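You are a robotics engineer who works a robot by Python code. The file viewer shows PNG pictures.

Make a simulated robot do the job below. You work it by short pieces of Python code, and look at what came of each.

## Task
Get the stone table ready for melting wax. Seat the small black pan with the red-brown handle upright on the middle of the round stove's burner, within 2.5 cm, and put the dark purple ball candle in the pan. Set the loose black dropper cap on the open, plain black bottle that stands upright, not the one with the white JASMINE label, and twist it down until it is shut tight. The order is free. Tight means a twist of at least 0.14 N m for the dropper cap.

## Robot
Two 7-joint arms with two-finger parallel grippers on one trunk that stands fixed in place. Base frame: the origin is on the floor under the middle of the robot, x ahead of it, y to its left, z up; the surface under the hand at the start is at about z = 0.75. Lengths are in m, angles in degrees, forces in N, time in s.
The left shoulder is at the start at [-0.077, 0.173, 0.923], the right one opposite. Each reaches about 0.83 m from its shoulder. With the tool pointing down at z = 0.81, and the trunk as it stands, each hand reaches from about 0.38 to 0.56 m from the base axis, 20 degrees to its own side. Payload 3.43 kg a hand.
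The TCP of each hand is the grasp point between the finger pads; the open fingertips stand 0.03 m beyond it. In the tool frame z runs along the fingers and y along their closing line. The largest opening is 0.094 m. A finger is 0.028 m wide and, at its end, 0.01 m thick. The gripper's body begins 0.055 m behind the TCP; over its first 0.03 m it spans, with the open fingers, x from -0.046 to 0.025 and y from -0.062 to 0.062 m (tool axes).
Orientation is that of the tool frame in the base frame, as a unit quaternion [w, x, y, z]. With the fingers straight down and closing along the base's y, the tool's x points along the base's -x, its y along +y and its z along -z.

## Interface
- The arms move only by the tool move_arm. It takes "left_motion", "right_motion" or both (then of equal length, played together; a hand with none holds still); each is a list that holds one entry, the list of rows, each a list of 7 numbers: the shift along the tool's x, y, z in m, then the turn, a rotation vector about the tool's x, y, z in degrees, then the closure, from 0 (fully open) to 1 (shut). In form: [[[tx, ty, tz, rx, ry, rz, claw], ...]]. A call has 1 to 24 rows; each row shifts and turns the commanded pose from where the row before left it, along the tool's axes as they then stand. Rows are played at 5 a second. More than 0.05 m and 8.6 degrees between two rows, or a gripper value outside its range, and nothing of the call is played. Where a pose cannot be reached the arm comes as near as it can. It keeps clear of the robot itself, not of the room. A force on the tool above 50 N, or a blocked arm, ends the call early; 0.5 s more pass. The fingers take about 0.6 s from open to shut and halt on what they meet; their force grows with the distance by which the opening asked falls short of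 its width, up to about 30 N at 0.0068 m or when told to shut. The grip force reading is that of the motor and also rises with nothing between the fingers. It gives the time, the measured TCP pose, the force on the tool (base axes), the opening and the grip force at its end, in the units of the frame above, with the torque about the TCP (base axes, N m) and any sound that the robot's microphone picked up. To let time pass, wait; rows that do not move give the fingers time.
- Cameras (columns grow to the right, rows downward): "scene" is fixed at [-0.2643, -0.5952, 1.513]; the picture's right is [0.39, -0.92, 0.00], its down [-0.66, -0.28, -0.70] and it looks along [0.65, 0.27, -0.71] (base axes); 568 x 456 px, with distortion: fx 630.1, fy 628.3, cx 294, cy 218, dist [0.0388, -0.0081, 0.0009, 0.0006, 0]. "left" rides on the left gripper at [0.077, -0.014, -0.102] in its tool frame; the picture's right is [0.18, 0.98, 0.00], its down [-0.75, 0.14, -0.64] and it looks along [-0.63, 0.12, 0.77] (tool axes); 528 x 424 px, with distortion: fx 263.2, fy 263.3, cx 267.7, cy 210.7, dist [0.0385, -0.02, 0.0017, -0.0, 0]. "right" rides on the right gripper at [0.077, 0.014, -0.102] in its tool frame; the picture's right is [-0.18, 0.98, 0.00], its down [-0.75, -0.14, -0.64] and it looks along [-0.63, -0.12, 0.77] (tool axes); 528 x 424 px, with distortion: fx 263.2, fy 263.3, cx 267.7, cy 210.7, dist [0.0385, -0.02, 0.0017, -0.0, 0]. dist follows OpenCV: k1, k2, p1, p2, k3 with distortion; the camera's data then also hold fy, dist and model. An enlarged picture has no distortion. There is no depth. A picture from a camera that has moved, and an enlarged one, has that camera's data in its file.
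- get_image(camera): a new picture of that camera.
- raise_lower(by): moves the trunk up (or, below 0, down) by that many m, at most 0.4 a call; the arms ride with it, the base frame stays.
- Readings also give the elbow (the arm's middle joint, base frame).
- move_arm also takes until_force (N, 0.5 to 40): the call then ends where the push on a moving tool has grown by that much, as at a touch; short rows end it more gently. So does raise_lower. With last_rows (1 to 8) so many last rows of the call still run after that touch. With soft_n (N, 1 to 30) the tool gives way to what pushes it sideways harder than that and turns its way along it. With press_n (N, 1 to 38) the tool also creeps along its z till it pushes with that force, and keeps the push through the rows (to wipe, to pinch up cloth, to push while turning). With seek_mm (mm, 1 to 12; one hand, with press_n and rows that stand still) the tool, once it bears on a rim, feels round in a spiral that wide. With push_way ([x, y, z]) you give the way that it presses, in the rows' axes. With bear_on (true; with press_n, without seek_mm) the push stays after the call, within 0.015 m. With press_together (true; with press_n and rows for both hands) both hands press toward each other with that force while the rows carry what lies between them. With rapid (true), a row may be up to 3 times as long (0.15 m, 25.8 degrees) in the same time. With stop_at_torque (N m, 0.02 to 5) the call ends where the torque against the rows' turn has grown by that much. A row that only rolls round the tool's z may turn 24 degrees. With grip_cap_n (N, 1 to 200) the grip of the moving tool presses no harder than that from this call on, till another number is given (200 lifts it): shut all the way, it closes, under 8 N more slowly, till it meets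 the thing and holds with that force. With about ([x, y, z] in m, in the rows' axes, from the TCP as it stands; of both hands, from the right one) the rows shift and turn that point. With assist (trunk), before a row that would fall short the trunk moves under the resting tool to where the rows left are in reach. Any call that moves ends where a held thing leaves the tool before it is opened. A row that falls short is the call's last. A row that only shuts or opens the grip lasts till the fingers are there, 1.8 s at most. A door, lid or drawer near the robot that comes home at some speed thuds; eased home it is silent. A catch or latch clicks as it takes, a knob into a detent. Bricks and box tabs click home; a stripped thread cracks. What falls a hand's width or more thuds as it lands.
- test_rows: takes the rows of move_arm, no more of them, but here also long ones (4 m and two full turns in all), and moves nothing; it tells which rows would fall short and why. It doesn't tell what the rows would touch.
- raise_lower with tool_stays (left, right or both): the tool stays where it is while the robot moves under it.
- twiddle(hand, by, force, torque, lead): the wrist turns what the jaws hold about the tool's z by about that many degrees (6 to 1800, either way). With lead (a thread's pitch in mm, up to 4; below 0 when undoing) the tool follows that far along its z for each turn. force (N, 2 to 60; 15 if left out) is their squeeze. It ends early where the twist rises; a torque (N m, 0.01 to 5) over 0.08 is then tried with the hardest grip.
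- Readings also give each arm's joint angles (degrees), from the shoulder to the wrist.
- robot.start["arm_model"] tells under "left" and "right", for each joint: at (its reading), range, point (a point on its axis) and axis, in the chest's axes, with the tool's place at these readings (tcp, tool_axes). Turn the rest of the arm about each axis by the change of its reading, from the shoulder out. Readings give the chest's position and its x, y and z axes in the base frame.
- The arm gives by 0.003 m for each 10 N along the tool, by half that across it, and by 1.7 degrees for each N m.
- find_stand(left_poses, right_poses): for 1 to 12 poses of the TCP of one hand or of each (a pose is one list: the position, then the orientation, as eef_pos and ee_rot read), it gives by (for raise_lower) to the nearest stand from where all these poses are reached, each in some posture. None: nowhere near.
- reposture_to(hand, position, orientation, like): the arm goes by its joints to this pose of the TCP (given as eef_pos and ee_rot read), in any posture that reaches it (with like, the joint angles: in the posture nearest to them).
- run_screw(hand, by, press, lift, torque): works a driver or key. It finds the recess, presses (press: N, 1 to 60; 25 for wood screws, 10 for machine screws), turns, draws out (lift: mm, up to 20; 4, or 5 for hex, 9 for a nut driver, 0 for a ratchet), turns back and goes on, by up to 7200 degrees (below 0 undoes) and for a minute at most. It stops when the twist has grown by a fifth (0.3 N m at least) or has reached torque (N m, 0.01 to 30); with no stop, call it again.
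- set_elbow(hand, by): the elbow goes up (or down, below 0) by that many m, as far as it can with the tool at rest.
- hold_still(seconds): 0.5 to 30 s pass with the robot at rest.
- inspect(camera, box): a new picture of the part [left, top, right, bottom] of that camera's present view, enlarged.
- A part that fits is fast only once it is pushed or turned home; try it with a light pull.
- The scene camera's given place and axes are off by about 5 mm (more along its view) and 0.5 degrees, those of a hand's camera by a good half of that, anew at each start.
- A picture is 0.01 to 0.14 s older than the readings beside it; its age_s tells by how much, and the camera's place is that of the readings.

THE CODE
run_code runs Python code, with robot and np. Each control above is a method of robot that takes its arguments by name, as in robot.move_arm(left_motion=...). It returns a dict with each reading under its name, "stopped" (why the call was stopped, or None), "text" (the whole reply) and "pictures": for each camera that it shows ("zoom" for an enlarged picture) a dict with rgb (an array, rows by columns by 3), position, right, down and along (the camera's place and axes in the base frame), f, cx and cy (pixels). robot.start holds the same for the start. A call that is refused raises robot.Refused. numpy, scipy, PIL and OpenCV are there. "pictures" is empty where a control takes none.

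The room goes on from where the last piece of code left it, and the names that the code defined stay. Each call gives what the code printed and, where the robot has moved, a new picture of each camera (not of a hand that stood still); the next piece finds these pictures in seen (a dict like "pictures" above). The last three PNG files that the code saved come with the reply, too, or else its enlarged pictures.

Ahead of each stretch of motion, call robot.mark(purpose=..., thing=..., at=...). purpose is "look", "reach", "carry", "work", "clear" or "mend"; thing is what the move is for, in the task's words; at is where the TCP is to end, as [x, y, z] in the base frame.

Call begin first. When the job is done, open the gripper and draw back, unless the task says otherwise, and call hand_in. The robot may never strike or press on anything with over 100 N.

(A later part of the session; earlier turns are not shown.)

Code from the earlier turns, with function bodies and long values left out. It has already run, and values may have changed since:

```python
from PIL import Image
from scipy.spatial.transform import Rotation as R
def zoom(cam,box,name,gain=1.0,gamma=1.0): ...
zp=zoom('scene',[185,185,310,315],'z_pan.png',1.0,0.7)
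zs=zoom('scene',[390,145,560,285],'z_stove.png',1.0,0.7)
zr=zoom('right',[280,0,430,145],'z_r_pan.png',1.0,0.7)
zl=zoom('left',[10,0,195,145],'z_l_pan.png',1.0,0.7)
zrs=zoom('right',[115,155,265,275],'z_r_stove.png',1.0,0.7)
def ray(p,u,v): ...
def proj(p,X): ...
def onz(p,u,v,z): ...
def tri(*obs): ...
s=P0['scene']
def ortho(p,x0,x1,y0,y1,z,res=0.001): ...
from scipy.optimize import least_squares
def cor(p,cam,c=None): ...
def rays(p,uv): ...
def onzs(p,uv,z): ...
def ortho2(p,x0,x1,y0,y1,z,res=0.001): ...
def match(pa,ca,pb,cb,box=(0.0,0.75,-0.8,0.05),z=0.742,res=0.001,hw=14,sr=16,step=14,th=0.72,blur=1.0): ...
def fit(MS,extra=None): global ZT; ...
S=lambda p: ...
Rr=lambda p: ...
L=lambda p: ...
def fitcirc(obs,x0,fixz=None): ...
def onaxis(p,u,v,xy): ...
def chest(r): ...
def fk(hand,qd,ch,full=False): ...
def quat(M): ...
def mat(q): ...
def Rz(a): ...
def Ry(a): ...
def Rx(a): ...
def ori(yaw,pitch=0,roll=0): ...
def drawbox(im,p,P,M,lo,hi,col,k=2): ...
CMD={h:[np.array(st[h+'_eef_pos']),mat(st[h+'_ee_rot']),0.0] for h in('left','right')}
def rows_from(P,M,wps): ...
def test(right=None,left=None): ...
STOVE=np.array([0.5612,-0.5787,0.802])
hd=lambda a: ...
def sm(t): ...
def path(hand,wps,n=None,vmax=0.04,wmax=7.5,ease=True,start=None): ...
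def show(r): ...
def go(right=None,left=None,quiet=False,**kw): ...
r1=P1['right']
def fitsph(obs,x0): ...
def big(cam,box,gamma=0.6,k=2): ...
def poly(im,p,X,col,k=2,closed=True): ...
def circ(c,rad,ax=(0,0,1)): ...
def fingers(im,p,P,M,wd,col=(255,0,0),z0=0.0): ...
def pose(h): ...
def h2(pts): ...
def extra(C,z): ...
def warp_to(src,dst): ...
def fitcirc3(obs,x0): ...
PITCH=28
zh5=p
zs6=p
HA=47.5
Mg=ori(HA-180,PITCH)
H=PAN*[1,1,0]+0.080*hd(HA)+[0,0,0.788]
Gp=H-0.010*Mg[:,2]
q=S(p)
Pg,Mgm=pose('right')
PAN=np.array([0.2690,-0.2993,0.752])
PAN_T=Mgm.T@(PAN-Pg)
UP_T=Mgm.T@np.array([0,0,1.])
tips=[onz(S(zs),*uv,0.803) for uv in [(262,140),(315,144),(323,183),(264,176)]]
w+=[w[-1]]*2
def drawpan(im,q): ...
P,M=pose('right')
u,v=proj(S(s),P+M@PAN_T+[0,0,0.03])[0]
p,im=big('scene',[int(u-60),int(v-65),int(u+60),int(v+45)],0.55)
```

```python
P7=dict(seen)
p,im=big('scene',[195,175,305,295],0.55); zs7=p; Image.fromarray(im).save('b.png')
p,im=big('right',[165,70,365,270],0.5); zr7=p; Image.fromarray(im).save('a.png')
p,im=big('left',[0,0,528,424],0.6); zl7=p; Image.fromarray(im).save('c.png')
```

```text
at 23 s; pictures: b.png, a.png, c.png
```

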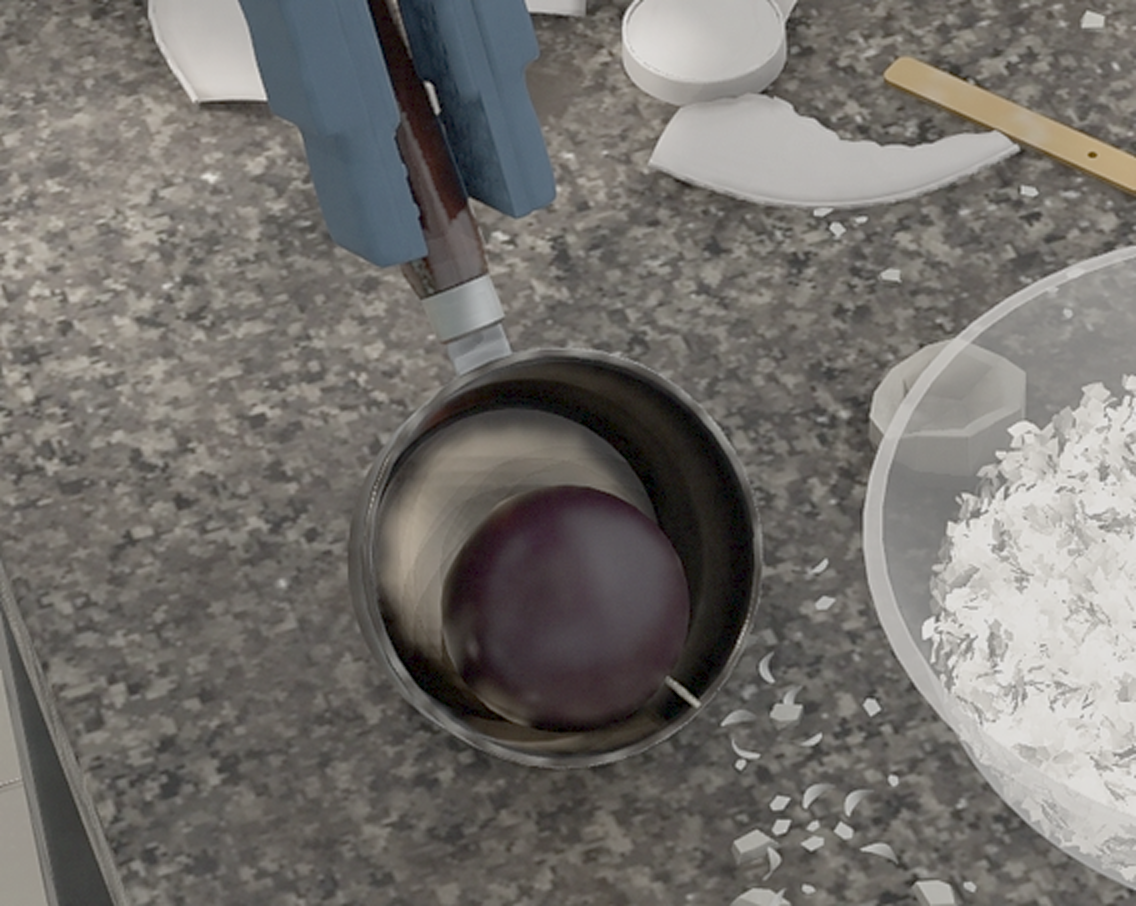

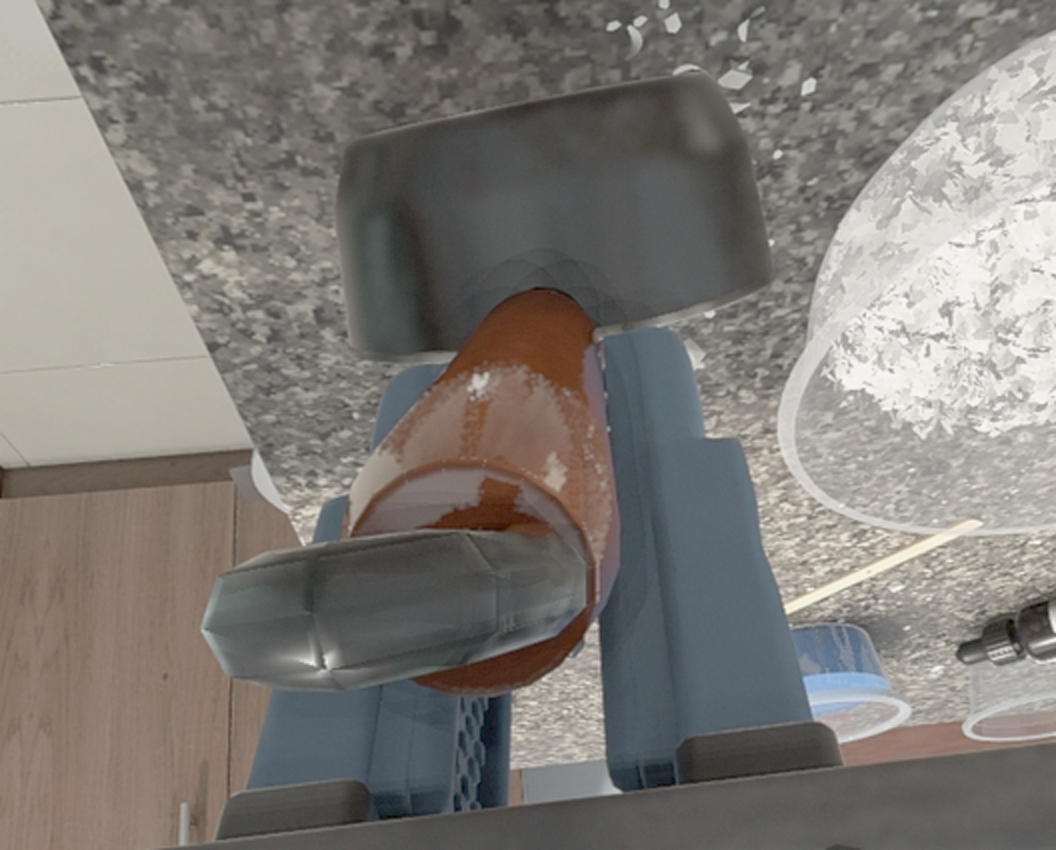

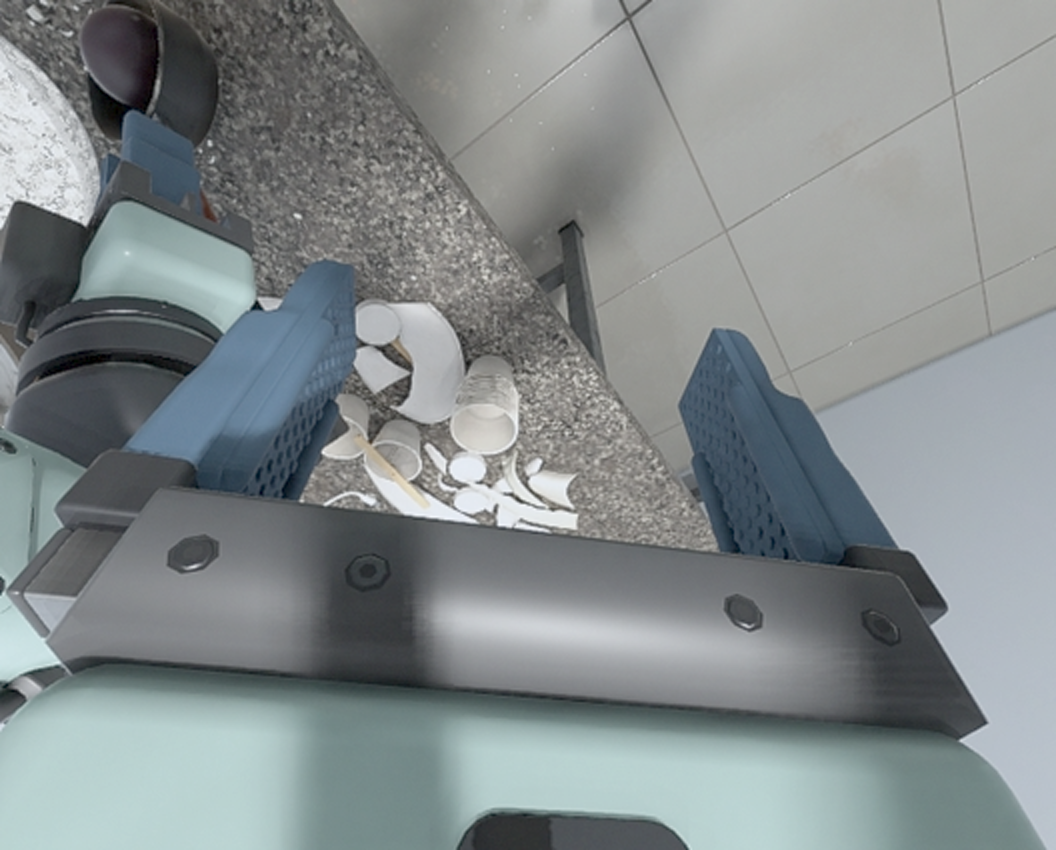

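```python
P,M=pose('right')
HD_T=Mgm.T@hd(HA)
def circres(p,uv,c,n,rad):
    pts=circ(c,rad,n); t=np.linspace(0,2*np.pi,720)[:,None]
    n=n/np.linalg.norm(n);a=np.cross(n,[1,0.3,0.1]);a/=np.linalg.norm(a);b=np.cross(n,a)
    U=proj(p,c+rad*(np.cos(t)*a+np.sin(t)*b)); d=np.linalg.norm(U[None]-np.array(uv)[:,None],axis=2).min(1)
    return d/p['f']*np.linalg.norm(c-p['position'])
def panpose(x,P,M):
    Rr_=R.from_rotvec([x[3],x[4],x[5]]).as_matrix(); piv=np.array([0,0,0.01])
    c=piv+Rr_@(PAN_T-piv)+x[:3]; return P+M@c,M@Rr_@UP_T,M@Rr_@HD_T,c,Rr_
def f(x):
    c,n,h,_,_=panpose(x,P,M)
    rr=[circres(S(zs7),h2([(560,349),(763,560),(570,769),(368,520),(700,405),(715,710),(420,695),(410,420)]),c+0.0365*n,n,0.0417)/0.0005,
        circres(Rr(zr7),h2([(352,350),(400,361),(772,275),(700,311),(620,333)]),c+0.0365*n,n,0.0417)/0.0005,
        circres(L(zl7),h2([(158,30),(157,70),(140,3),(82,30),(92,110)]),c+0.0365*n,n,0.0417)/0.002,
        x[:3]/[0.004,0.0005,0.004],[x[3]/0.03,x[5]/0.05]]
    return np.concatenate(rr)
o=least_squares(f,[0,0,0,0,-0.5,0],diff_step=None,x_scale=[.003]*3+[.05]*3,jac='3-point')
o2=least_squares(f,[0,0,0,0,0.5,0],x_scale=[.003]*3+[.05]*3,jac='3-point')
o=min(o,o2,key=lambda a:a.cost)
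print(o.x[:3]*1000,np.degrees(o.x[3:]),o.cost,o.fun)
c,n,h,cT,Rr_=panpose(o.x,P,M); print('base centre',c,'normal',n,'tilt',np.degrees(np.arccos(n[2])),'hd tool',Rr_@HD_T,cT)
im=np.array(Image.open('a.png')); q=Rr(zr7)
poly(im,q,circ(c+0.0365*n,0.0417,n),(0,255,0)); poly(im,q,circ(c,0.033,n),(255,255,0)); poly(im,q,circ(c+0.036*n+0.15*h,0.008,h),(255,0,255))
Image.fromarray(im).save('a2.png')
for t in(0.08,0.13,0.15,0.183): print(t,M.T@(c+0.036*n+t*h-P))
```

```text
[21.8348  0.0485 15.3867] [-0.5086 33.0015 -2.3408] 84.6283608883517 [ 1.7622  3.2416  2.4092  1.8242  1.5976  0.7791  0.4841  0.6847  2.9452  0.1861  1.5317  2.1621  3.7613  0.773   3.9272  2.8744  5.7899  3.0995
  5.4587  0.097   3.8467 -0.2959 -0.8171]
base centre [ 0.3064 -0.2733  0.7869] normal [-0.3033 -0.4492  0.8404] tilt 32.821207211669375 hd tool [ 0.4864 -0.0304 -0.8732] [0.0146 0.001  0.114 ]
0.08 [ 0.0221 -0.0006  0.0266]
0.13 [ 0.0464 -0.0021 -0.017 ]
0.15 [ 0.0562 -0.0027 -0.0345]
0.183 [ 0.0722 -0.0037 -0.0633]
at 23 s; pictures: a2.png
```

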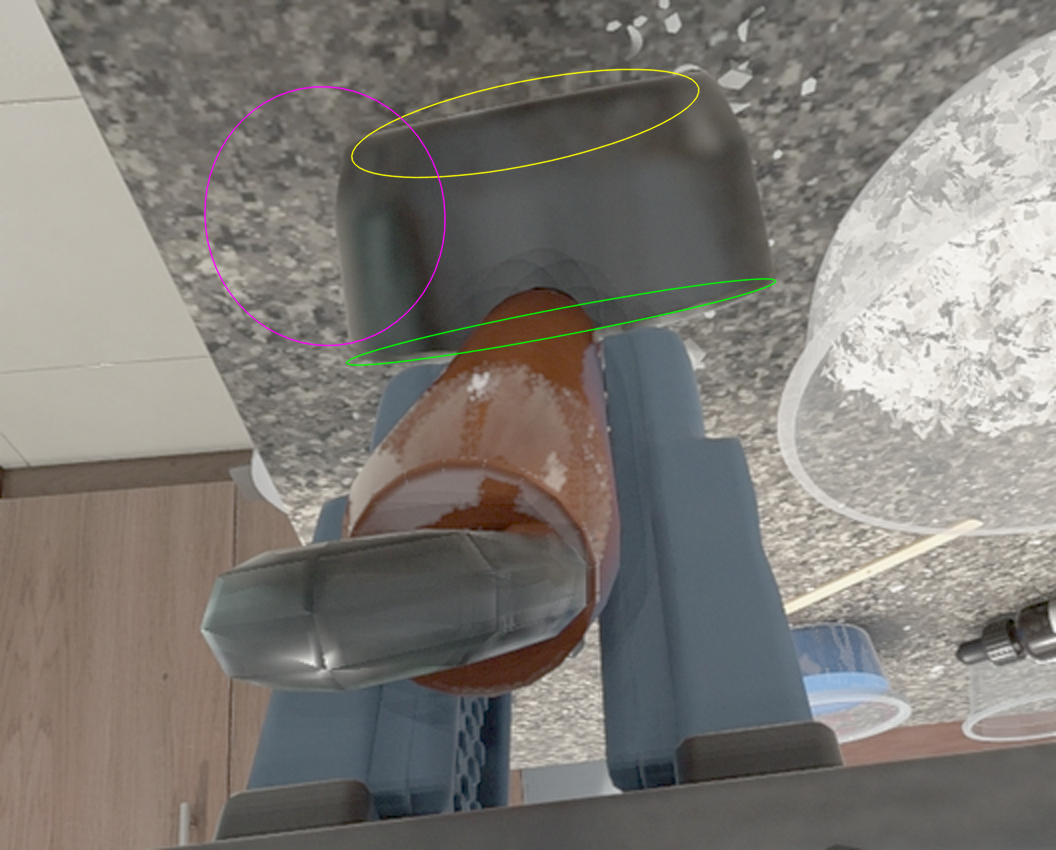

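```python
e1=tri((Rr(zh5),*h2([(428,108)])[0]),(S(zs6),*h2([(352,165)])[0])); e0=tri((Rr(zh5),*h2([(552,505)])[0]),(S(zs6),*h2([(496,442)])[0]))
print(e1,e0)
print('handle near',tri((S(zp),245,225),(Rr(zr),281,159),(L(zl),269,139),(Rr(r1),122,85)))
print('handle end',tri((S(zp),183,90),(Rr(zr),419,288),(L(zl),430,313),(Rr(r1),270,56)))
print('loop end',tri((S(zp),167,67),(Rr(zr),446,316),(L(zl),482,356),(Rr(r1),318,43)))
def panpts(x,P,M,rs):
    c,n,h,_,_=panpose(x,P,M); return [c+hh*n+t*h for t,hh in rs]
FE=[(np.linalg.norm((e0[0]-PAN)[:2]),e0[0][2]-0.752),(np.linalg.norm((e1[0]-PAN)[:2]),e1[0][2]-0.752)]; print(FE)
def pres(p,uv,X):
    o,d=ray(p,*uv); v=X-o; return v-(v@d)*d
def f(x):
    c,n,h,_,_=panpose(x,P,M); a,b=panpts(x,P,M,FE)
    rr=[circres(S(zs7),h2([(560,349),(763,560),(570,769),(368,520),(700,405),(715,710),(420,695),(410,420)]),c+0.0365*n,n,0.0417)/0.0005,
        circres(Rr(zr7),h2([(352,350),(400,361),(772,275),(700,311),(620,333)]),c+0.0365*n,n,0.0417)/0.001,
        pres(Rr(zr7),h2([(470,578)])[0],b)/0.0007, pres(S(zs7),h2([(455,293)])[0],a)/0.001,
        x[:3]/[0.01,0.001,0.01],[x[3]/0.05,x[5]/0.05]]
    return np.concatenate(rr)
os_=[least_squares(f,[0,0,0,0,a,0],x_scale=[.003]*3+[.05]*3,jac='3-point') for a in(0.4,0.6,0.8,1.0)]
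for o in os_: print(o.x[:3]*1000,np.degrees(o.x[3:]),o.cost)
o=min(os_,key=lambda a:a.cost); print(o.fun)
c,n,h,cT,Rr_=panpose(o.x,P,M); print('base centre',c,'normal',n,'tilt',np.degrees(np.arccos(n[2])),'hd tool',Rr_@HD_T,cT)
for nm,q in(('a',Rr(zr7)),('b',S(zs7)),('c',L(zl7))):
    im=np.array(Image.open(nm+'.png'))
    poly(im,q,circ(c+0.0365*n,0.0417,n),(0,255,0)); poly(im,q,circ(c,0.033,n),(255,255,0))
    for X in panpts(o.x,P,M,FE): poly(im,q,circ(X,0.0075,h),(255,0,255))
    Image.fromarray(im).save(nm+'2.png')
for X in panpts(o.x,P,M,FE): print(M.T@(X-P))
```

```text
(array([ 0.3695, -0.1892,  0.7879]), array([0.0001, 0.0001])) (array([ 0.3067, -0.2572,  0.7871]), array([0.0003, 0.0003]))
handle near (array([ 0.3108, -0.2564,  0.7873]), array([0.0013, 0.0021, 0.0006, 0.0013]))
handle end (array([ 0.3762, -0.1911,  0.7877]), array([0.0009, 0.0021, 0.0013, 0.0004]))
loop end (array([ 0.3984, -0.1699,  0.7751]), array([0.0006, 0.0011, 0.0007, 0.0012]))
[(np.float64(0.05649179354066792), np.float64(0.03514172172968544)), (np.float64(0.14907809040293896), np.float64(0.03589431977979174))]
[ 9.5863  2.2747 10.2346] [ 1.3015 42.7633 -2.1127] 18.304783499934977
[ 9.6034  2.2622 10.2608] [ 1.2555 42.7467 -2.0376] 18.297096655676285
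[ 9.5864  2.2747 10.2346] [ 1.3016 42.7633 -2.1127] 18.30478348369875
[10.0588  2.4161 10.5677] [-0.1902 43.4519 -0.6917] 11.139342420303679
[ 0.0784  1.4655  0.1017  0.2159  0.116   2.2199  1.6753  0.966   0.1904  0.8359  0.3194  0.3378  0.1352 -0.65    0.9239 -0.3233  0.1136 -0.925
 -0.3727  1.0059  2.4161  1.0568 -0.0664 -0.2414]
base centre [ 0.3109 -0.2689  0.7892] normal [-0.4014 -0.5555  0.7282] tilt 43.26378912428435 hd tool [ 0.3204 -0.0055 -0.9473] [0.019  0.0019 0.1091]
[0.0038 0.0019 0.0443]
[ 0.0328  0.0014 -0.0437]
at 23 s; pictures: a2.png, b2.png, c2.png
```

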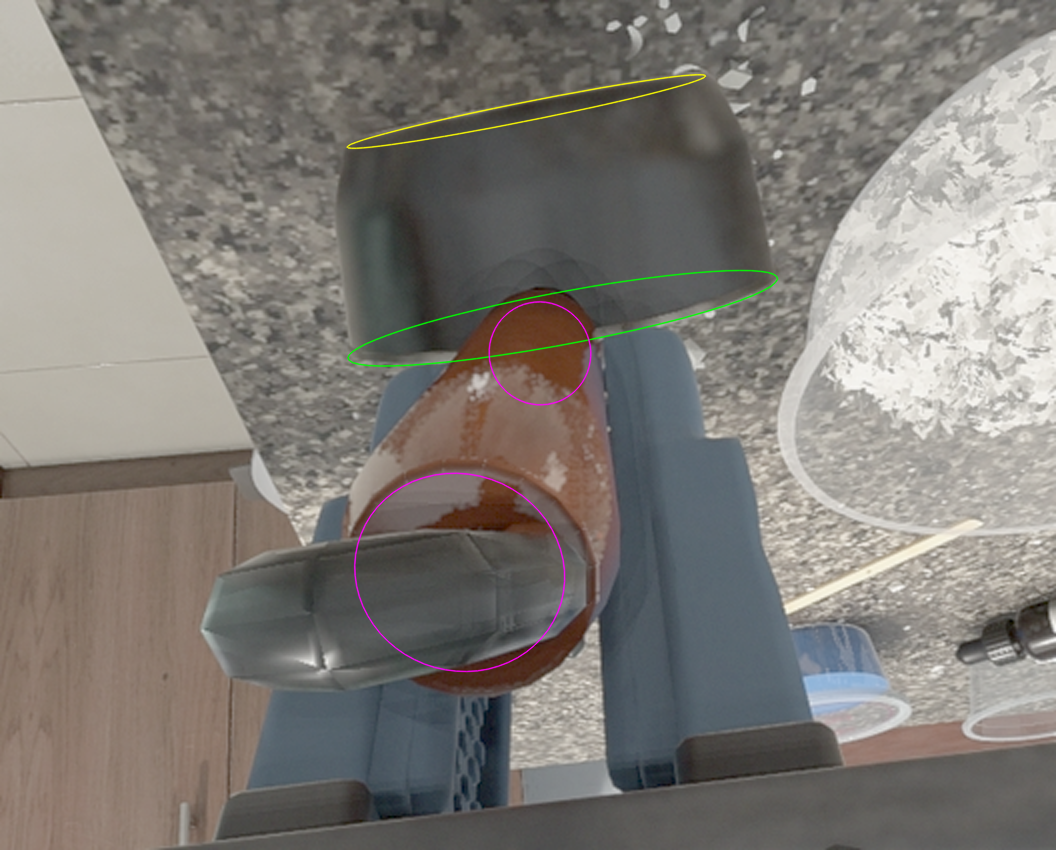

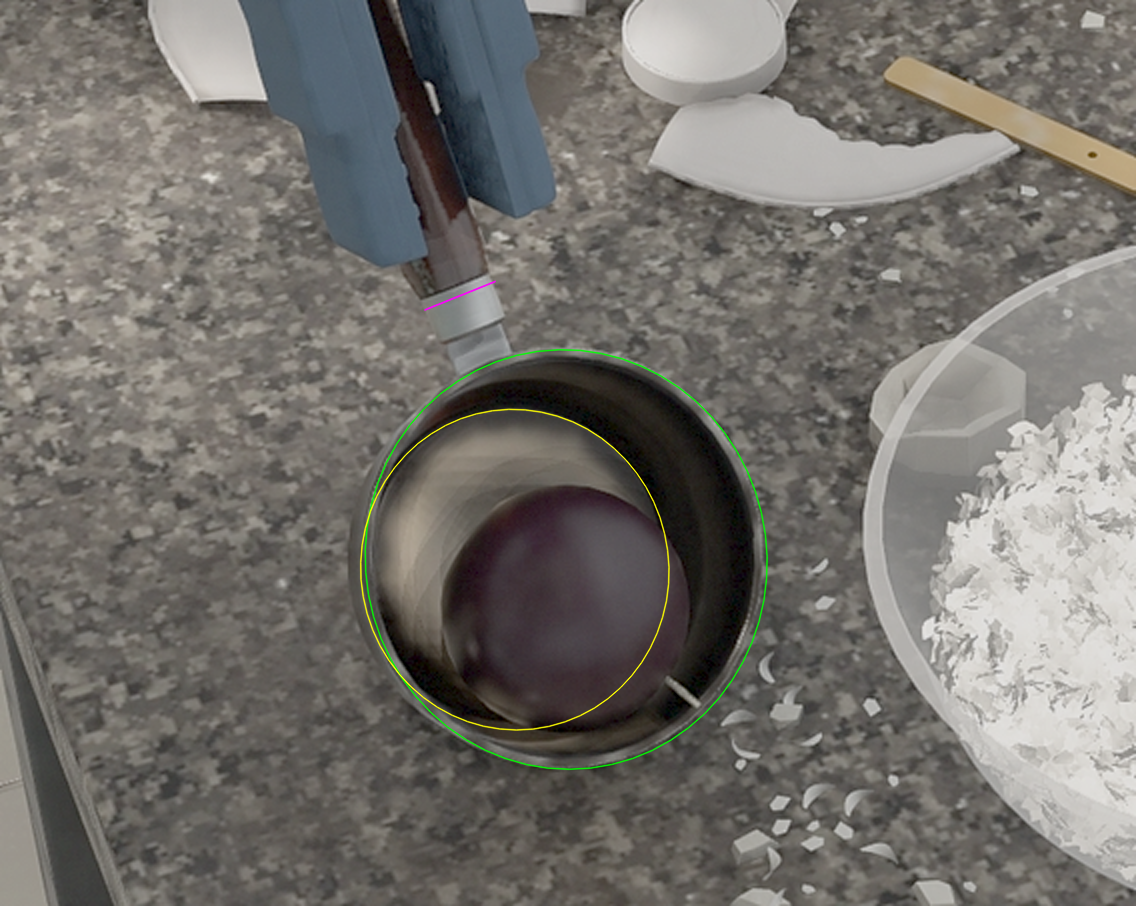

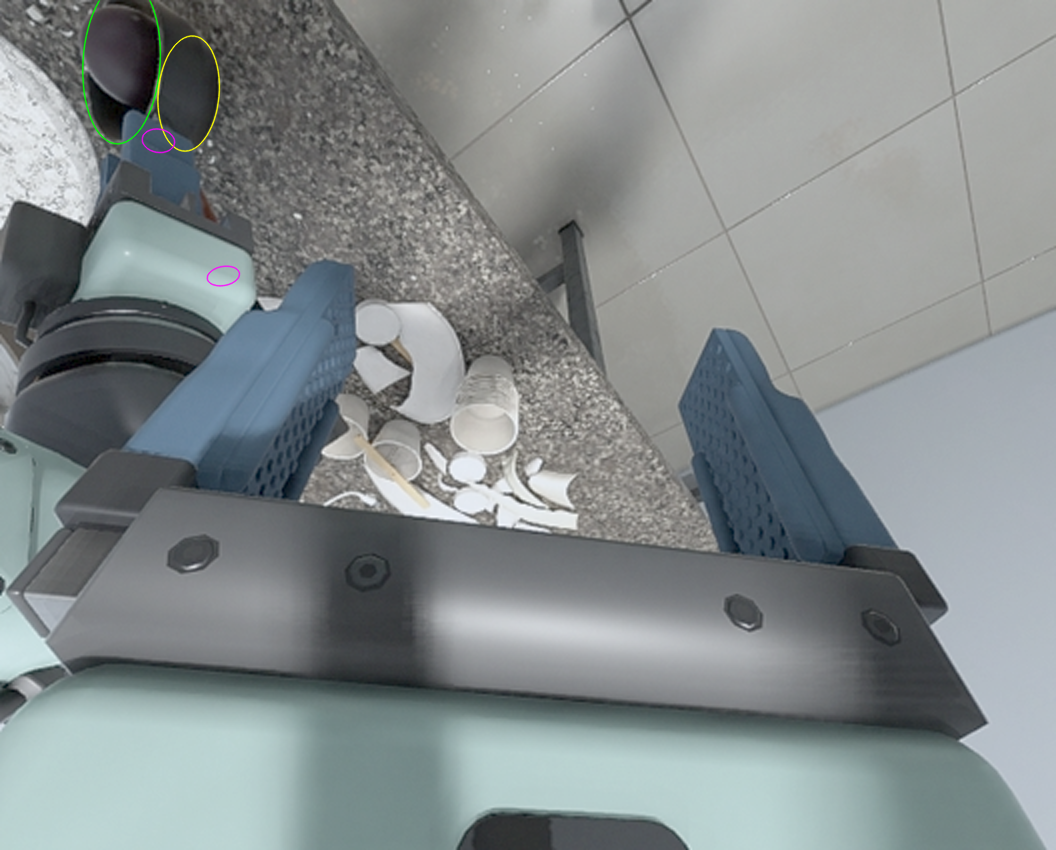

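```python
x=o.x; piv=np.array([0,0,0.01])
A=(np.eye(3)-Rr_)[np.ix_([0,2],[0,2])]; d=np.linalg.solve(A,x[[0,2]]); PV_T=piv+np.array([d[0],0,d[1]]); print('pivot tool',PV_T)
az=np.degrees(np.arctan2(h[1],h[0])); tilt=np.degrees(np.arccos(n[2])); print(az,tilt)
E=c-0.0345*h; Pv=P+M@PV_T; print('edge',E,'pivot',Pv)
E2=np.r_[np.array([0.277,-0.283])-0.0345*hd(az)[:2],0.7515]
ax=hd(az+90)
Mc=CMD['right'][1]; off=CMD['right'][0]-P; print(off)
def arc(a): return E2+R.from_rotvec(ax*np.radians(a)).apply(Pv-E)-M@PV_T+off*[1,1,0.4]
print(arc(0),arc(tilt))
P0c=CMD['right'][0]
w=[(P0c+(arc(0)-P0c)*np.array([t,t,t*t]),Mc,1.0) for t in(0.2,0.5,0.8,0.95,1.0)]
w+=[(arc(a*(tilt-0.5)),Mc,1.0) for a in(0.08,0.2,0.35,0.5,0.65,0.78,0.89,0.96,1.0)]
for p_,_,_ in w: print(p_)
print(test(right=w))
robot.mark(purpose='mend',thing='small black pan (red-brown handle)',at=[float(v) for v in w[-1][0]])
r=go(right=w)
p,im=big('scene',[185,175,305,315],0.55); zs8=p
poly(im,S(p),circ([0.277,-0.283,0.7885],0.0417),(0,255,0)); Image.fromarray(im).save('b.png')
```

```text
pivot tool [0.0183 0.     0.0027]
53.69747607324801 43.26378912428435
edge [ 0.296  -0.2891  0.7656] pivot [ 0.339  -0.2282  0.8834]
[ 0.0001 -0.0002 -0.0026]
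[ 0.2908 -0.262   0.8793] [ 0.3266 -0.2132  0.7962]
[ 0.3223 -0.2447  0.8913]
[ 0.3105 -0.2512  0.8887]
[ 0.2987 -0.2577  0.8838]
[ 0.2927 -0.2609  0.8805]
[ 0.2908 -0.262   0.8793]
[ 0.2949 -0.2565  0.8747]
[ 0.3007 -0.2486  0.8669]
[ 0.3073 -0.2395  0.8561]
[ 0.3132 -0.2315  0.844 ]
[ 0.3182 -0.2246  0.831 ]
[ 0.3219 -0.2197  0.8189]
[ 0.3244 -0.2162  0.8083]
[ 0.3258 -0.2144  0.8014]
[ 0.3264 -0.2135  0.7974]
every row is in reach
right err mm [1.4646 1.3748 3.5131] deg [-0.12   -0.1438  0.3635]
stopped None; time_s 25.9; 
left [0.2925, -0.0512, 1.0731] [0.0, 0.0, 1.0, 0.0] [0.2, 0.2, -0.8] [0.01, -0.02, -0.01] 0.0939 0.0 [-49.0, 24.4, 1.4, 65.7, -21.7, 98.2, 47.0]
right [0.3279, -0.2121, 0.8009] [0.111, 0.865, 0.439, -0.215] [1.5, 1.8, 4.5] [-0.04, -0.01, 0.04] 0.0172 30.1 [-18.8, 29.4, -10.5, 96.5, -36.9, 73.8, 155.3]
right joints allow a turn about the tool's z of: [20.0, -350.0] | chest position: [-0.1058, 0.0012, 0.9279]
at 26 s; pictures: scene, right, b.png
```

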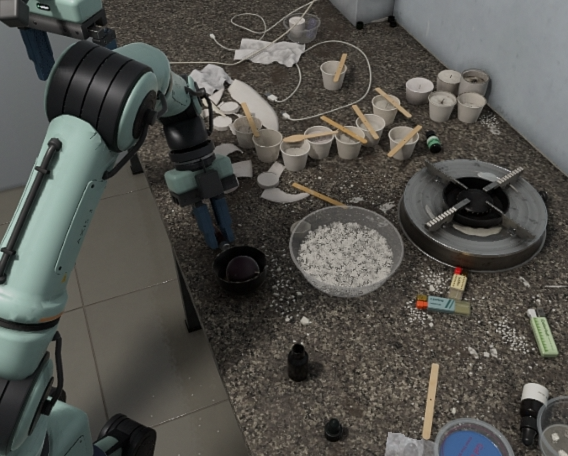

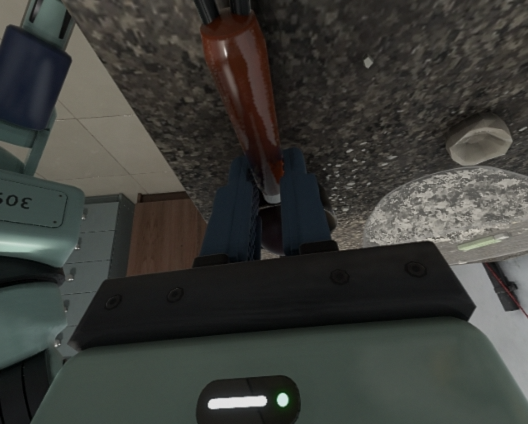

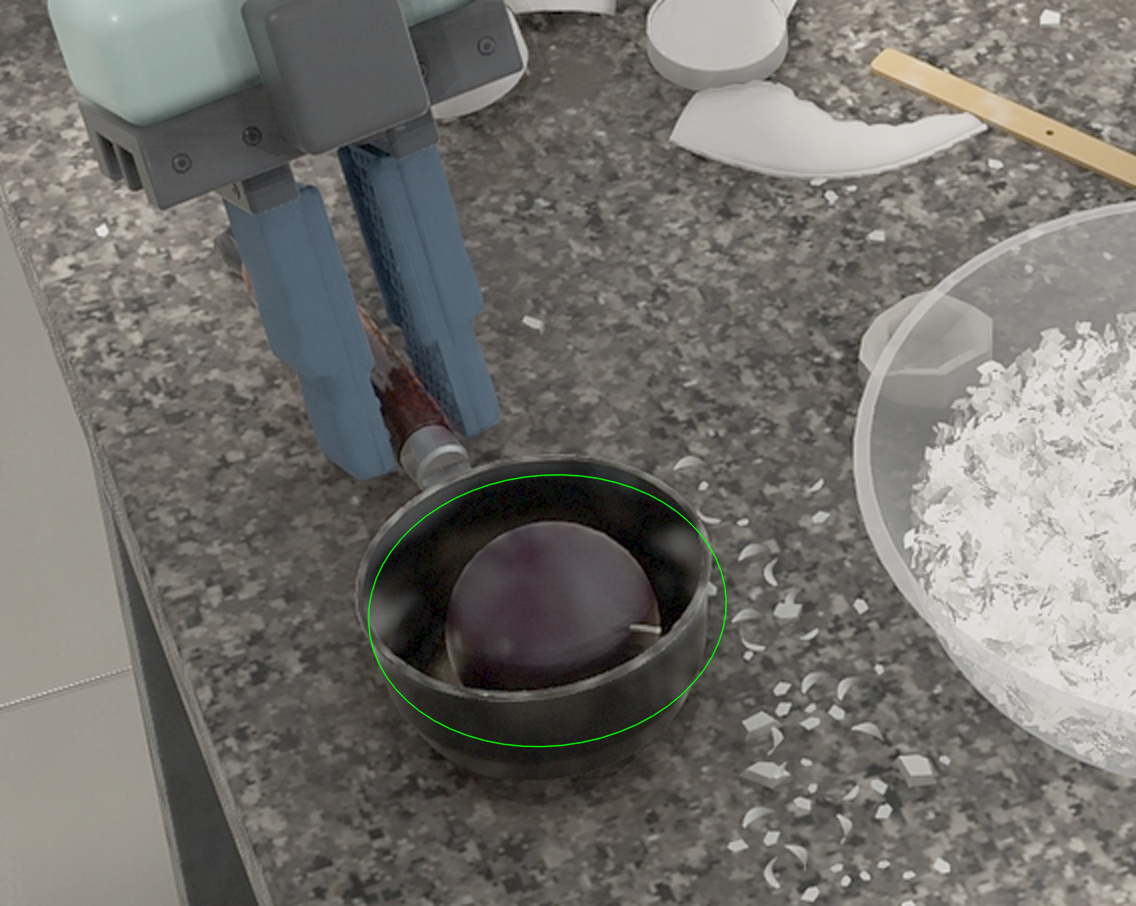

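```python
Pc=CMD['right'][0].copy()
r=go(right=[(Pc+[0,0,0.004],Mc,1.0),(Pc+[0,0,0.008],Mc,1.0),(Pc+[0,0,0.008],Mc,0.62)],quiet=True); show(r)
PAN=np.array([0.280,-0.279,0.752]); YG=-101
Mg=ori(YG,45); C=PAN*[1,1,0]+[0,0,0.783]; Gp=C-0.014*Mg[:,2]; pre=Gp-0.045*Mg[:,2]+[0,0,0.008]
w=path('right',[(Pc+[0,0,0.008]-0.042*Mc[:,2],Mc,0.5),(pre+[0.012,0.006,0.018],ori(YG-6,41),0.1),(pre,Mg,0.0)],vmax=0.03)
for p_,m_,c_ in w: print(p_+0.03*m_[:,2],c_)
Ms=ori(-33,45); Gs=STOVE*[1,1,0]+[0,0,0.803+0.031]-0.014*Ms[:,2]
print(test(right=w+[(Gp,Mg,0),(Gp+[0,0,0.1],Mg,0),(Gs+[-0.08,0.06,0.06],ori(-45,45),0),(Gs+[0,0,0.04],Ms,0),(Gs,Ms,0)]))
```

```text
stopped None; time_s 26.9; 
left [0.2925, -0.0515, 1.0732] [0.0, 0.0, 1.0, 0.0] [0.2, -0.5, 0.7] [0.01, 0.0, -0.02] 0.0939 0.1 [-49.0, 24.4, 1.4, 65.6, -21.7, 98.2, 47.0]
right [0.3263, -0.2122, 0.8062] [0.11, 0.866, 0.438, -0.215] [0.5, 0.5, -0.8] [0.01, 0.06, -0.03] 0.0356 0.0 [-19.0, 28.5, -10.5, 96.6, -36.7, 74.4, 154.9]
right joints allow a turn about the tool's z of: [20.0, -340.0] | chest position: [-0.1058, 0.001, 0.9279]
[ 0.3216 -0.2201  0.79  ] 0.584134136768127
[ 0.3249 -0.2151  0.808 ] 0.5124024103043808
[ 0.3212 -0.2189  0.8181] 0.4112639586621033
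[ 0.312  -0.2297  0.8218] 0.30397822107449907
[ 0.3025 -0.2409  0.8248] 0.19669248348689478
[ 0.2933 -0.2506  0.8222] 0.09140459891701845
[ 0.287  -0.2565  0.8165] 0.030468199639006183
[ 0.2839 -0.2589  0.8115] 0.0
right hand would fall short: row 10, 11 (row 10: the arm would meet the other arm; short by 0.034 m and 0.0 degrees; another posture of the arm reaches the last pose; with assist the robot looks for a place from which the rows are in reach)
at 27 s; pictures: scene, right
```

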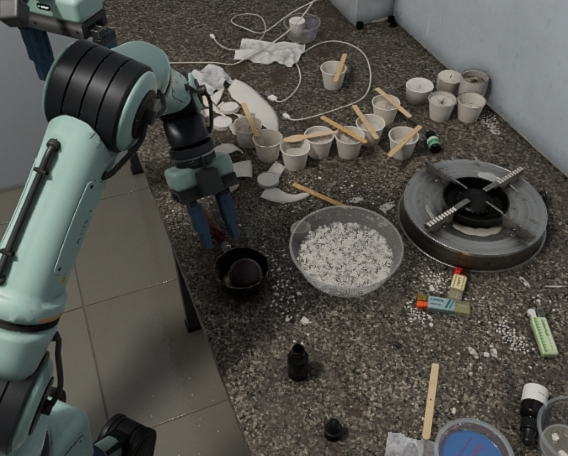

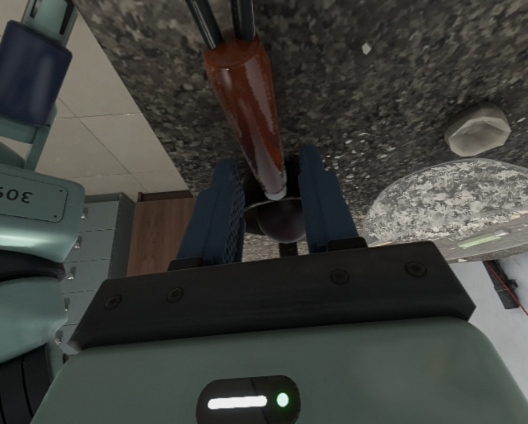

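```python
p,im=big('scene',[185,205,295,315],0.55); zs9=p
poly(im,S(p),circ([0.280,-0.279,0.7885],0.0417),(0,255,0)); Image.fromarray(im).save('b.png')
def carry(PAN,YG,YS=-33):
    def tp(c,yaw): M=ori(yaw,45); return (np.array(c)+[0,0,0.031]-0.014*M[:,2],M,1.0)
    return [tp(PAN+[0,0,0.045],YG+2),tp(PAN+[0.012,-0.03,0.088],YG+14),tp([0.40,-0.44,0.85],-60),tp([0.53,-0.555,0.845],-37),tp(np.r_[STOVE[:2],0.828],YS)]
wc=path('right',carry(PAN,YG),vmax=0.035,start=(Gp,Mg,1.0))
print(len(wc),test(right=[w[2],w[-1],(Gp,Mg,0)]+wc+[(Gs,Ms,1)]))
```

```text
16 every row is in reach
at 27 s; pictures: scene, b.png
```

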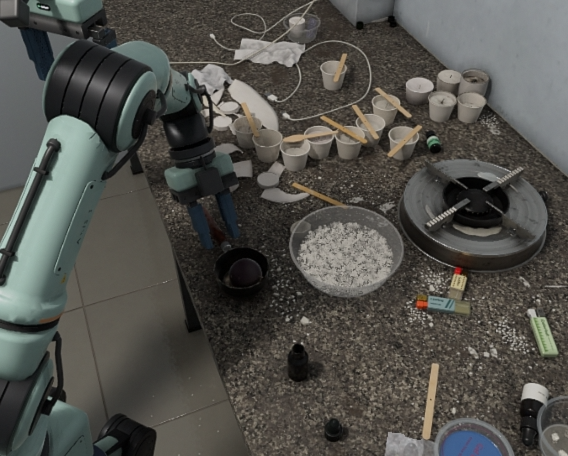

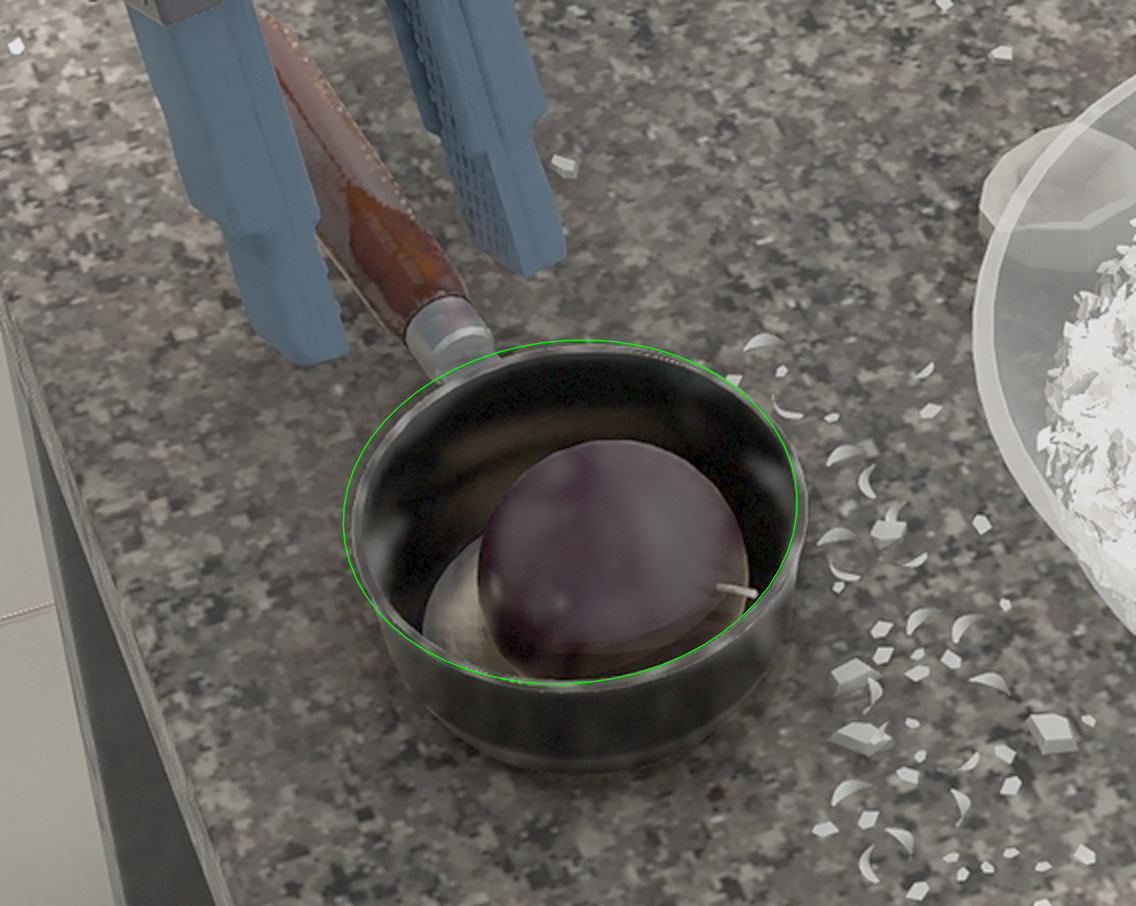

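```python
pr=fitcirc([(S(zs9),h2([(352,530),(807,510),(590,343),(570,692),(420,400),(745,395),(410,635),(750,630)]))],[0.28,-0.28,0.79,0.04],0.7885); print(pr)
PAN=np.r_[pr[0][:2],0.752]
C=PAN*[1,1,0]+[0,0,0.783]; Gp=C-0.014*Mg[:,2]; pre=Gp-0.04*Mg[:,2]+[0,0,0.006]
Pc=CMD['right'][0].copy()
w=path('right',[(Pc-0.038*Mc[:,2],Mc,0.45),(pre+[0.010,0.006,0.018],ori(YG-6,41),0.05),(pre,Mg,0.0)],vmax=0.03)
for p_,m_,c_ in w: print(p_+0.03*m_[:,2],c_)
print(test(right=w))
robot.mark(purpose='reach',thing='small black pan (body)',at=[float(v) for v in Gp])
r=go(right=w)
p,im=big('right',[130,60,400,280],0.5); q=Rr(p); zr10=p
poly(im,q,circ(np.r_[PAN[:2],0.7885],0.0417),(0,255,0))
P,M=pose('right'); fingers(im,q,P,M,0.094,z0=0.029); fingers(im,q,Gp,Mg,0.094,(0,255,255),0.0)
Image.fromarray(im).save('a.png')
```

```text
(array([ 0.2794, -0.2815,  0.79  ,  0.0419]), np.float64(0.0007501200884057549))
[ 0.3215 -0.2202  0.7897] 0.5652076193328979
[ 0.3236 -0.2168  0.8061] 0.4556228579986936
[ 0.3189 -0.2222  0.8147] 0.3506948983108709
[ 0.3091 -0.2343  0.8174] 0.24601880525443512
[ 0.2993 -0.2463  0.8198] 0.14134271219799932
[ 0.2906 -0.2565  0.8166] 0.04459062554429172
[ 0.2851 -0.2625  0.8109] 0.014863541848097225
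[ 0.2826 -0.2648  0.806 ] 0.0
every row is in reach
right err mm [ 0.4161 -0.5085  2.1162] deg [ 0.2306 -0.1869  0.0027]
stopped None; time_s 30.9; 
left [0.2925, -0.0516, 1.0732] [0.0, 0.0, 1.0, 0.0] [0.2, 0.5, -0.1] [0.0, -0.01, -0.01] 0.0939 0.0 [-49.0, 24.4, 1.4, 65.6, -21.7, 98.2, 47.0]
right [0.2871, -0.2445, 0.8293] [0.243, 0.714, 0.588, -0.293] [0.7, 0.3, 0.0] [-0.01, 0.02, 0.01] 0.0923 0.0 [19.2, 30.0, 44.4, 113.2, -71.4, 98.1, 160.7]
right joints allow a turn about the tool's z of: [10.0, -330.0] | chest position: [-0.1058, 0.0009, 0.9277]
at 31 s; pictures: scene, right, a.png
```

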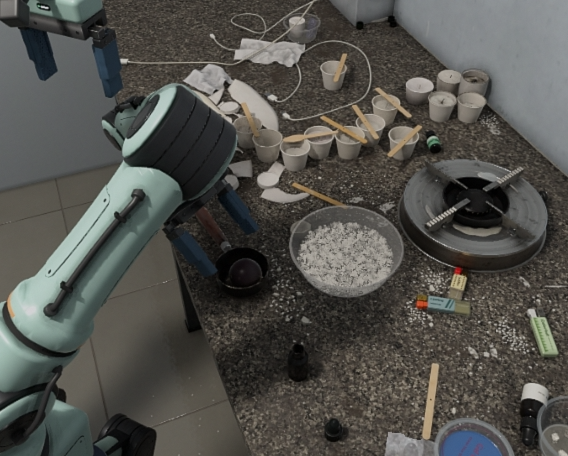

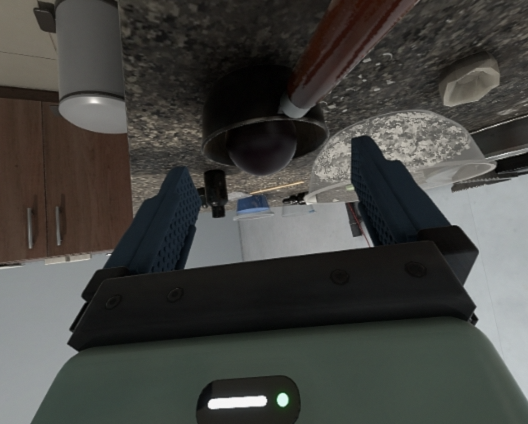

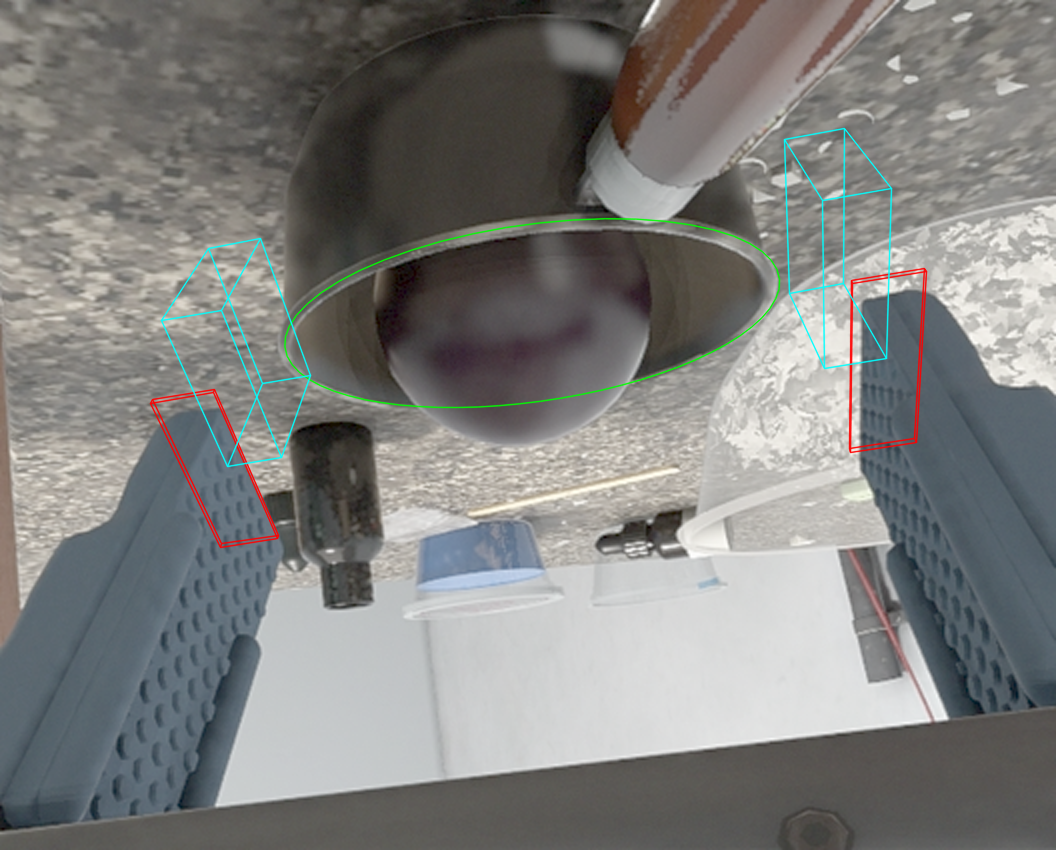

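```python
P10=dict(seen)
Gp=Gp-0.001*Mg[:,1]-[0,0,0.001]
w=path('right',[(Gp-0.02*Mg[:,2]+[0,0,0.002],Mg,0.0),(Gp,Mg,0.0)],n=4)+[(Gp,Mg,1.0)]
r=go(right=w); print(r['right_elbow'])
p,im=big('right',[130,60,400,280],0.5); q=Rr(p); zr11=p
poly(im,q,circ(np.r_[PAN[:2],0.7885],0.0417),(0,255,0))
Image.fromarray(im).save('a.png')
```

```text
right err mm [ 0.7946 -0.5347  1.5005] deg [ 0.298  -0.2687  0.0305]
stopped None; time_s 32.9; 
left [0.2925, -0.0515, 1.0732] [0.0, 0.0, 1.0, 0.0] [-0.1, 0.5, -0.7] [-0.01, -0.01, 0.0] 0.0939 0.0 [-49.0, 24.4, 1.4, 65.6, -21.7, 98.2, 47.0]
right [0.2811, -0.2721, 0.7934] [0.243, 0.714, 0.588, -0.292] [-0.1, -0.2, -0.5] [-0.01, 0.04, -0.01] 0.0797 29.7 [22.7, 31.1, 41.3, 116.5, -75.7, 92.7, 162.1]
right joints allow a turn about the tool's z of: [10.0, -330.0] | chest position: [-0.1058, 0.001, 0.9277]
[0.1462, -0.3106, 1.1119]
at 33 s; pictures: scene, right, a.png
```

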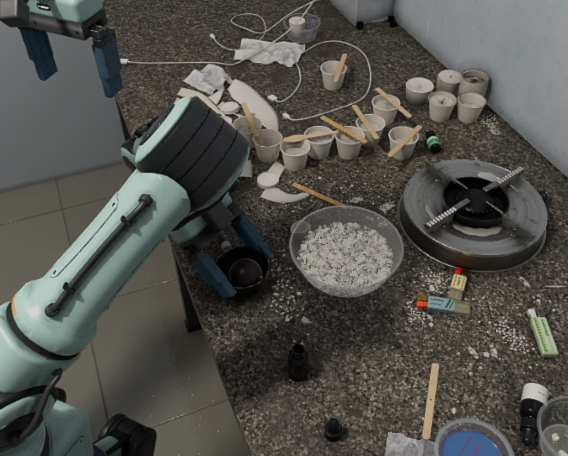

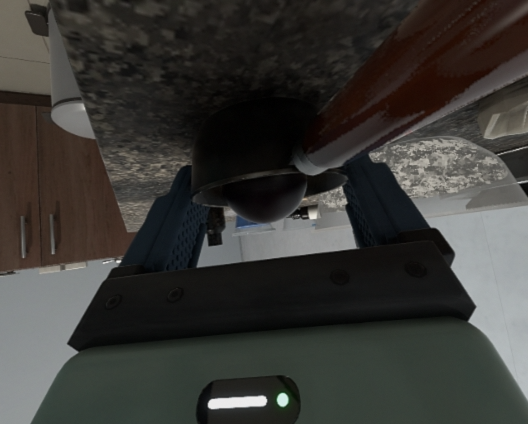

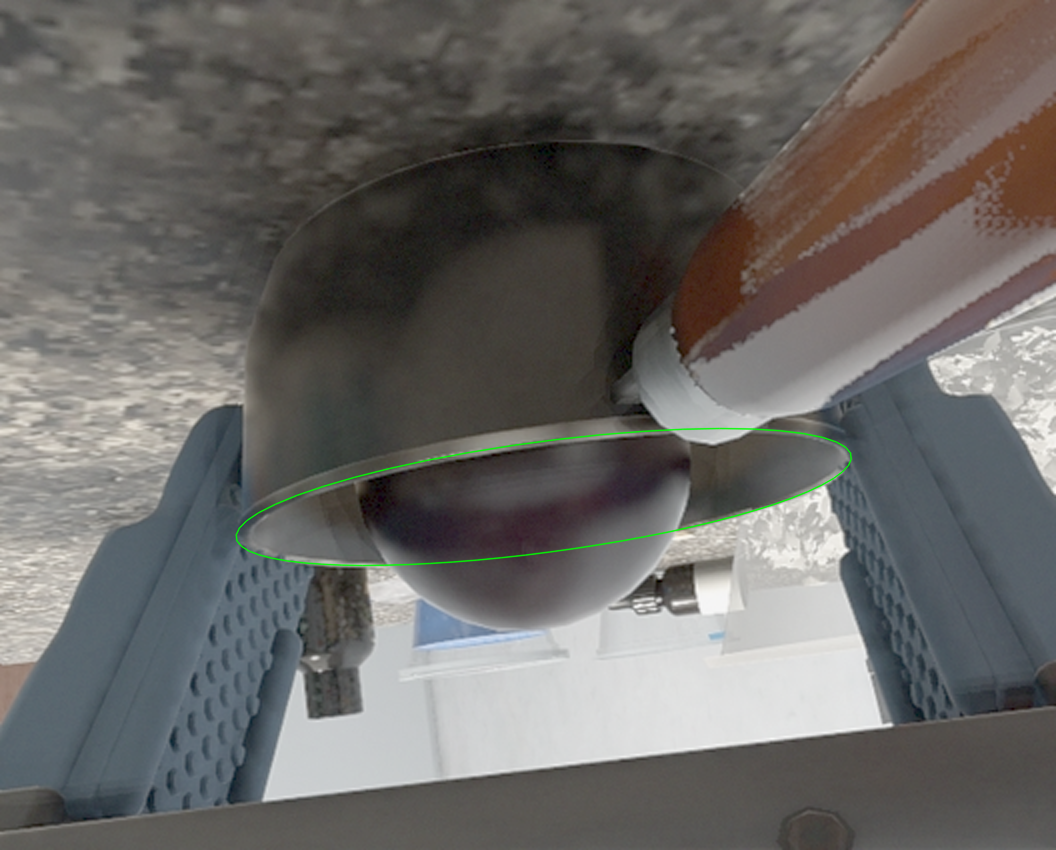

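```python
Pg,Mgm=pose('right')
PAN_T=Mgm.T@(PAN-Pg); UP_T=Mgm.T@np.array([0,0,1.]); print(PAN_T,UP_T)
PT=Mg.T@(PAN-CMD['right'][0])
def tp(c,yaw,pitch=45): M=ori(yaw,pitch); return (np.array(c)-M@PT,M,1.0)
w=path('right',[tp(PAN+[0,0,0.02],YG),tp(PAN+[0,-0.003,0.042],YG+3)],n=4); w+=[w[-1]]*2
print(test(right=w))
robot.mark(purpose='carry',thing='small black pan with the candle',at=[0.555,-0.573,0.844])
r=go(right=w)
p,im=big('right',[130,60,400,280],0.5); q=Rr(p); drawpan(im,q)
Image.fromarray(im).save('a.png')
```

```text
[ 0.0223 -0.      0.0361] [-0.7028  0.0036 -0.7113]
every row is in reach
right err mm [ 1.2144 -0.1686  2.7005] deg [-0.1975  0.0679  0.075 ]
stopped None; time_s 34.2; 
left [0.2925, -0.0515, 1.0732] [0.0, 0.0, 1.0, 0.0] [0.1, -0.3, 0.2] [-0.01, 0.01, 0.01] 0.0939 0.0 [-49.0, 24.4, 1.4, 65.6, -21.7, 98.2, 47.0]
right [0.281, -0.2747, 0.8366] [0.252, 0.696, 0.606, -0.29] [-0.1, 0.3, -2.1] [0.01, -0.01, 0.0] 0.0797 29.5 [22.8, 24.2, 43.2, 117.4, -73.1, 93.1, 155.4]
right joints allow a turn about the tool's z of: [10.0, -330.0] | chest position: [-0.1059, 0.001, 0.9277]
at 34 s; pictures: scene, right, a.png
```

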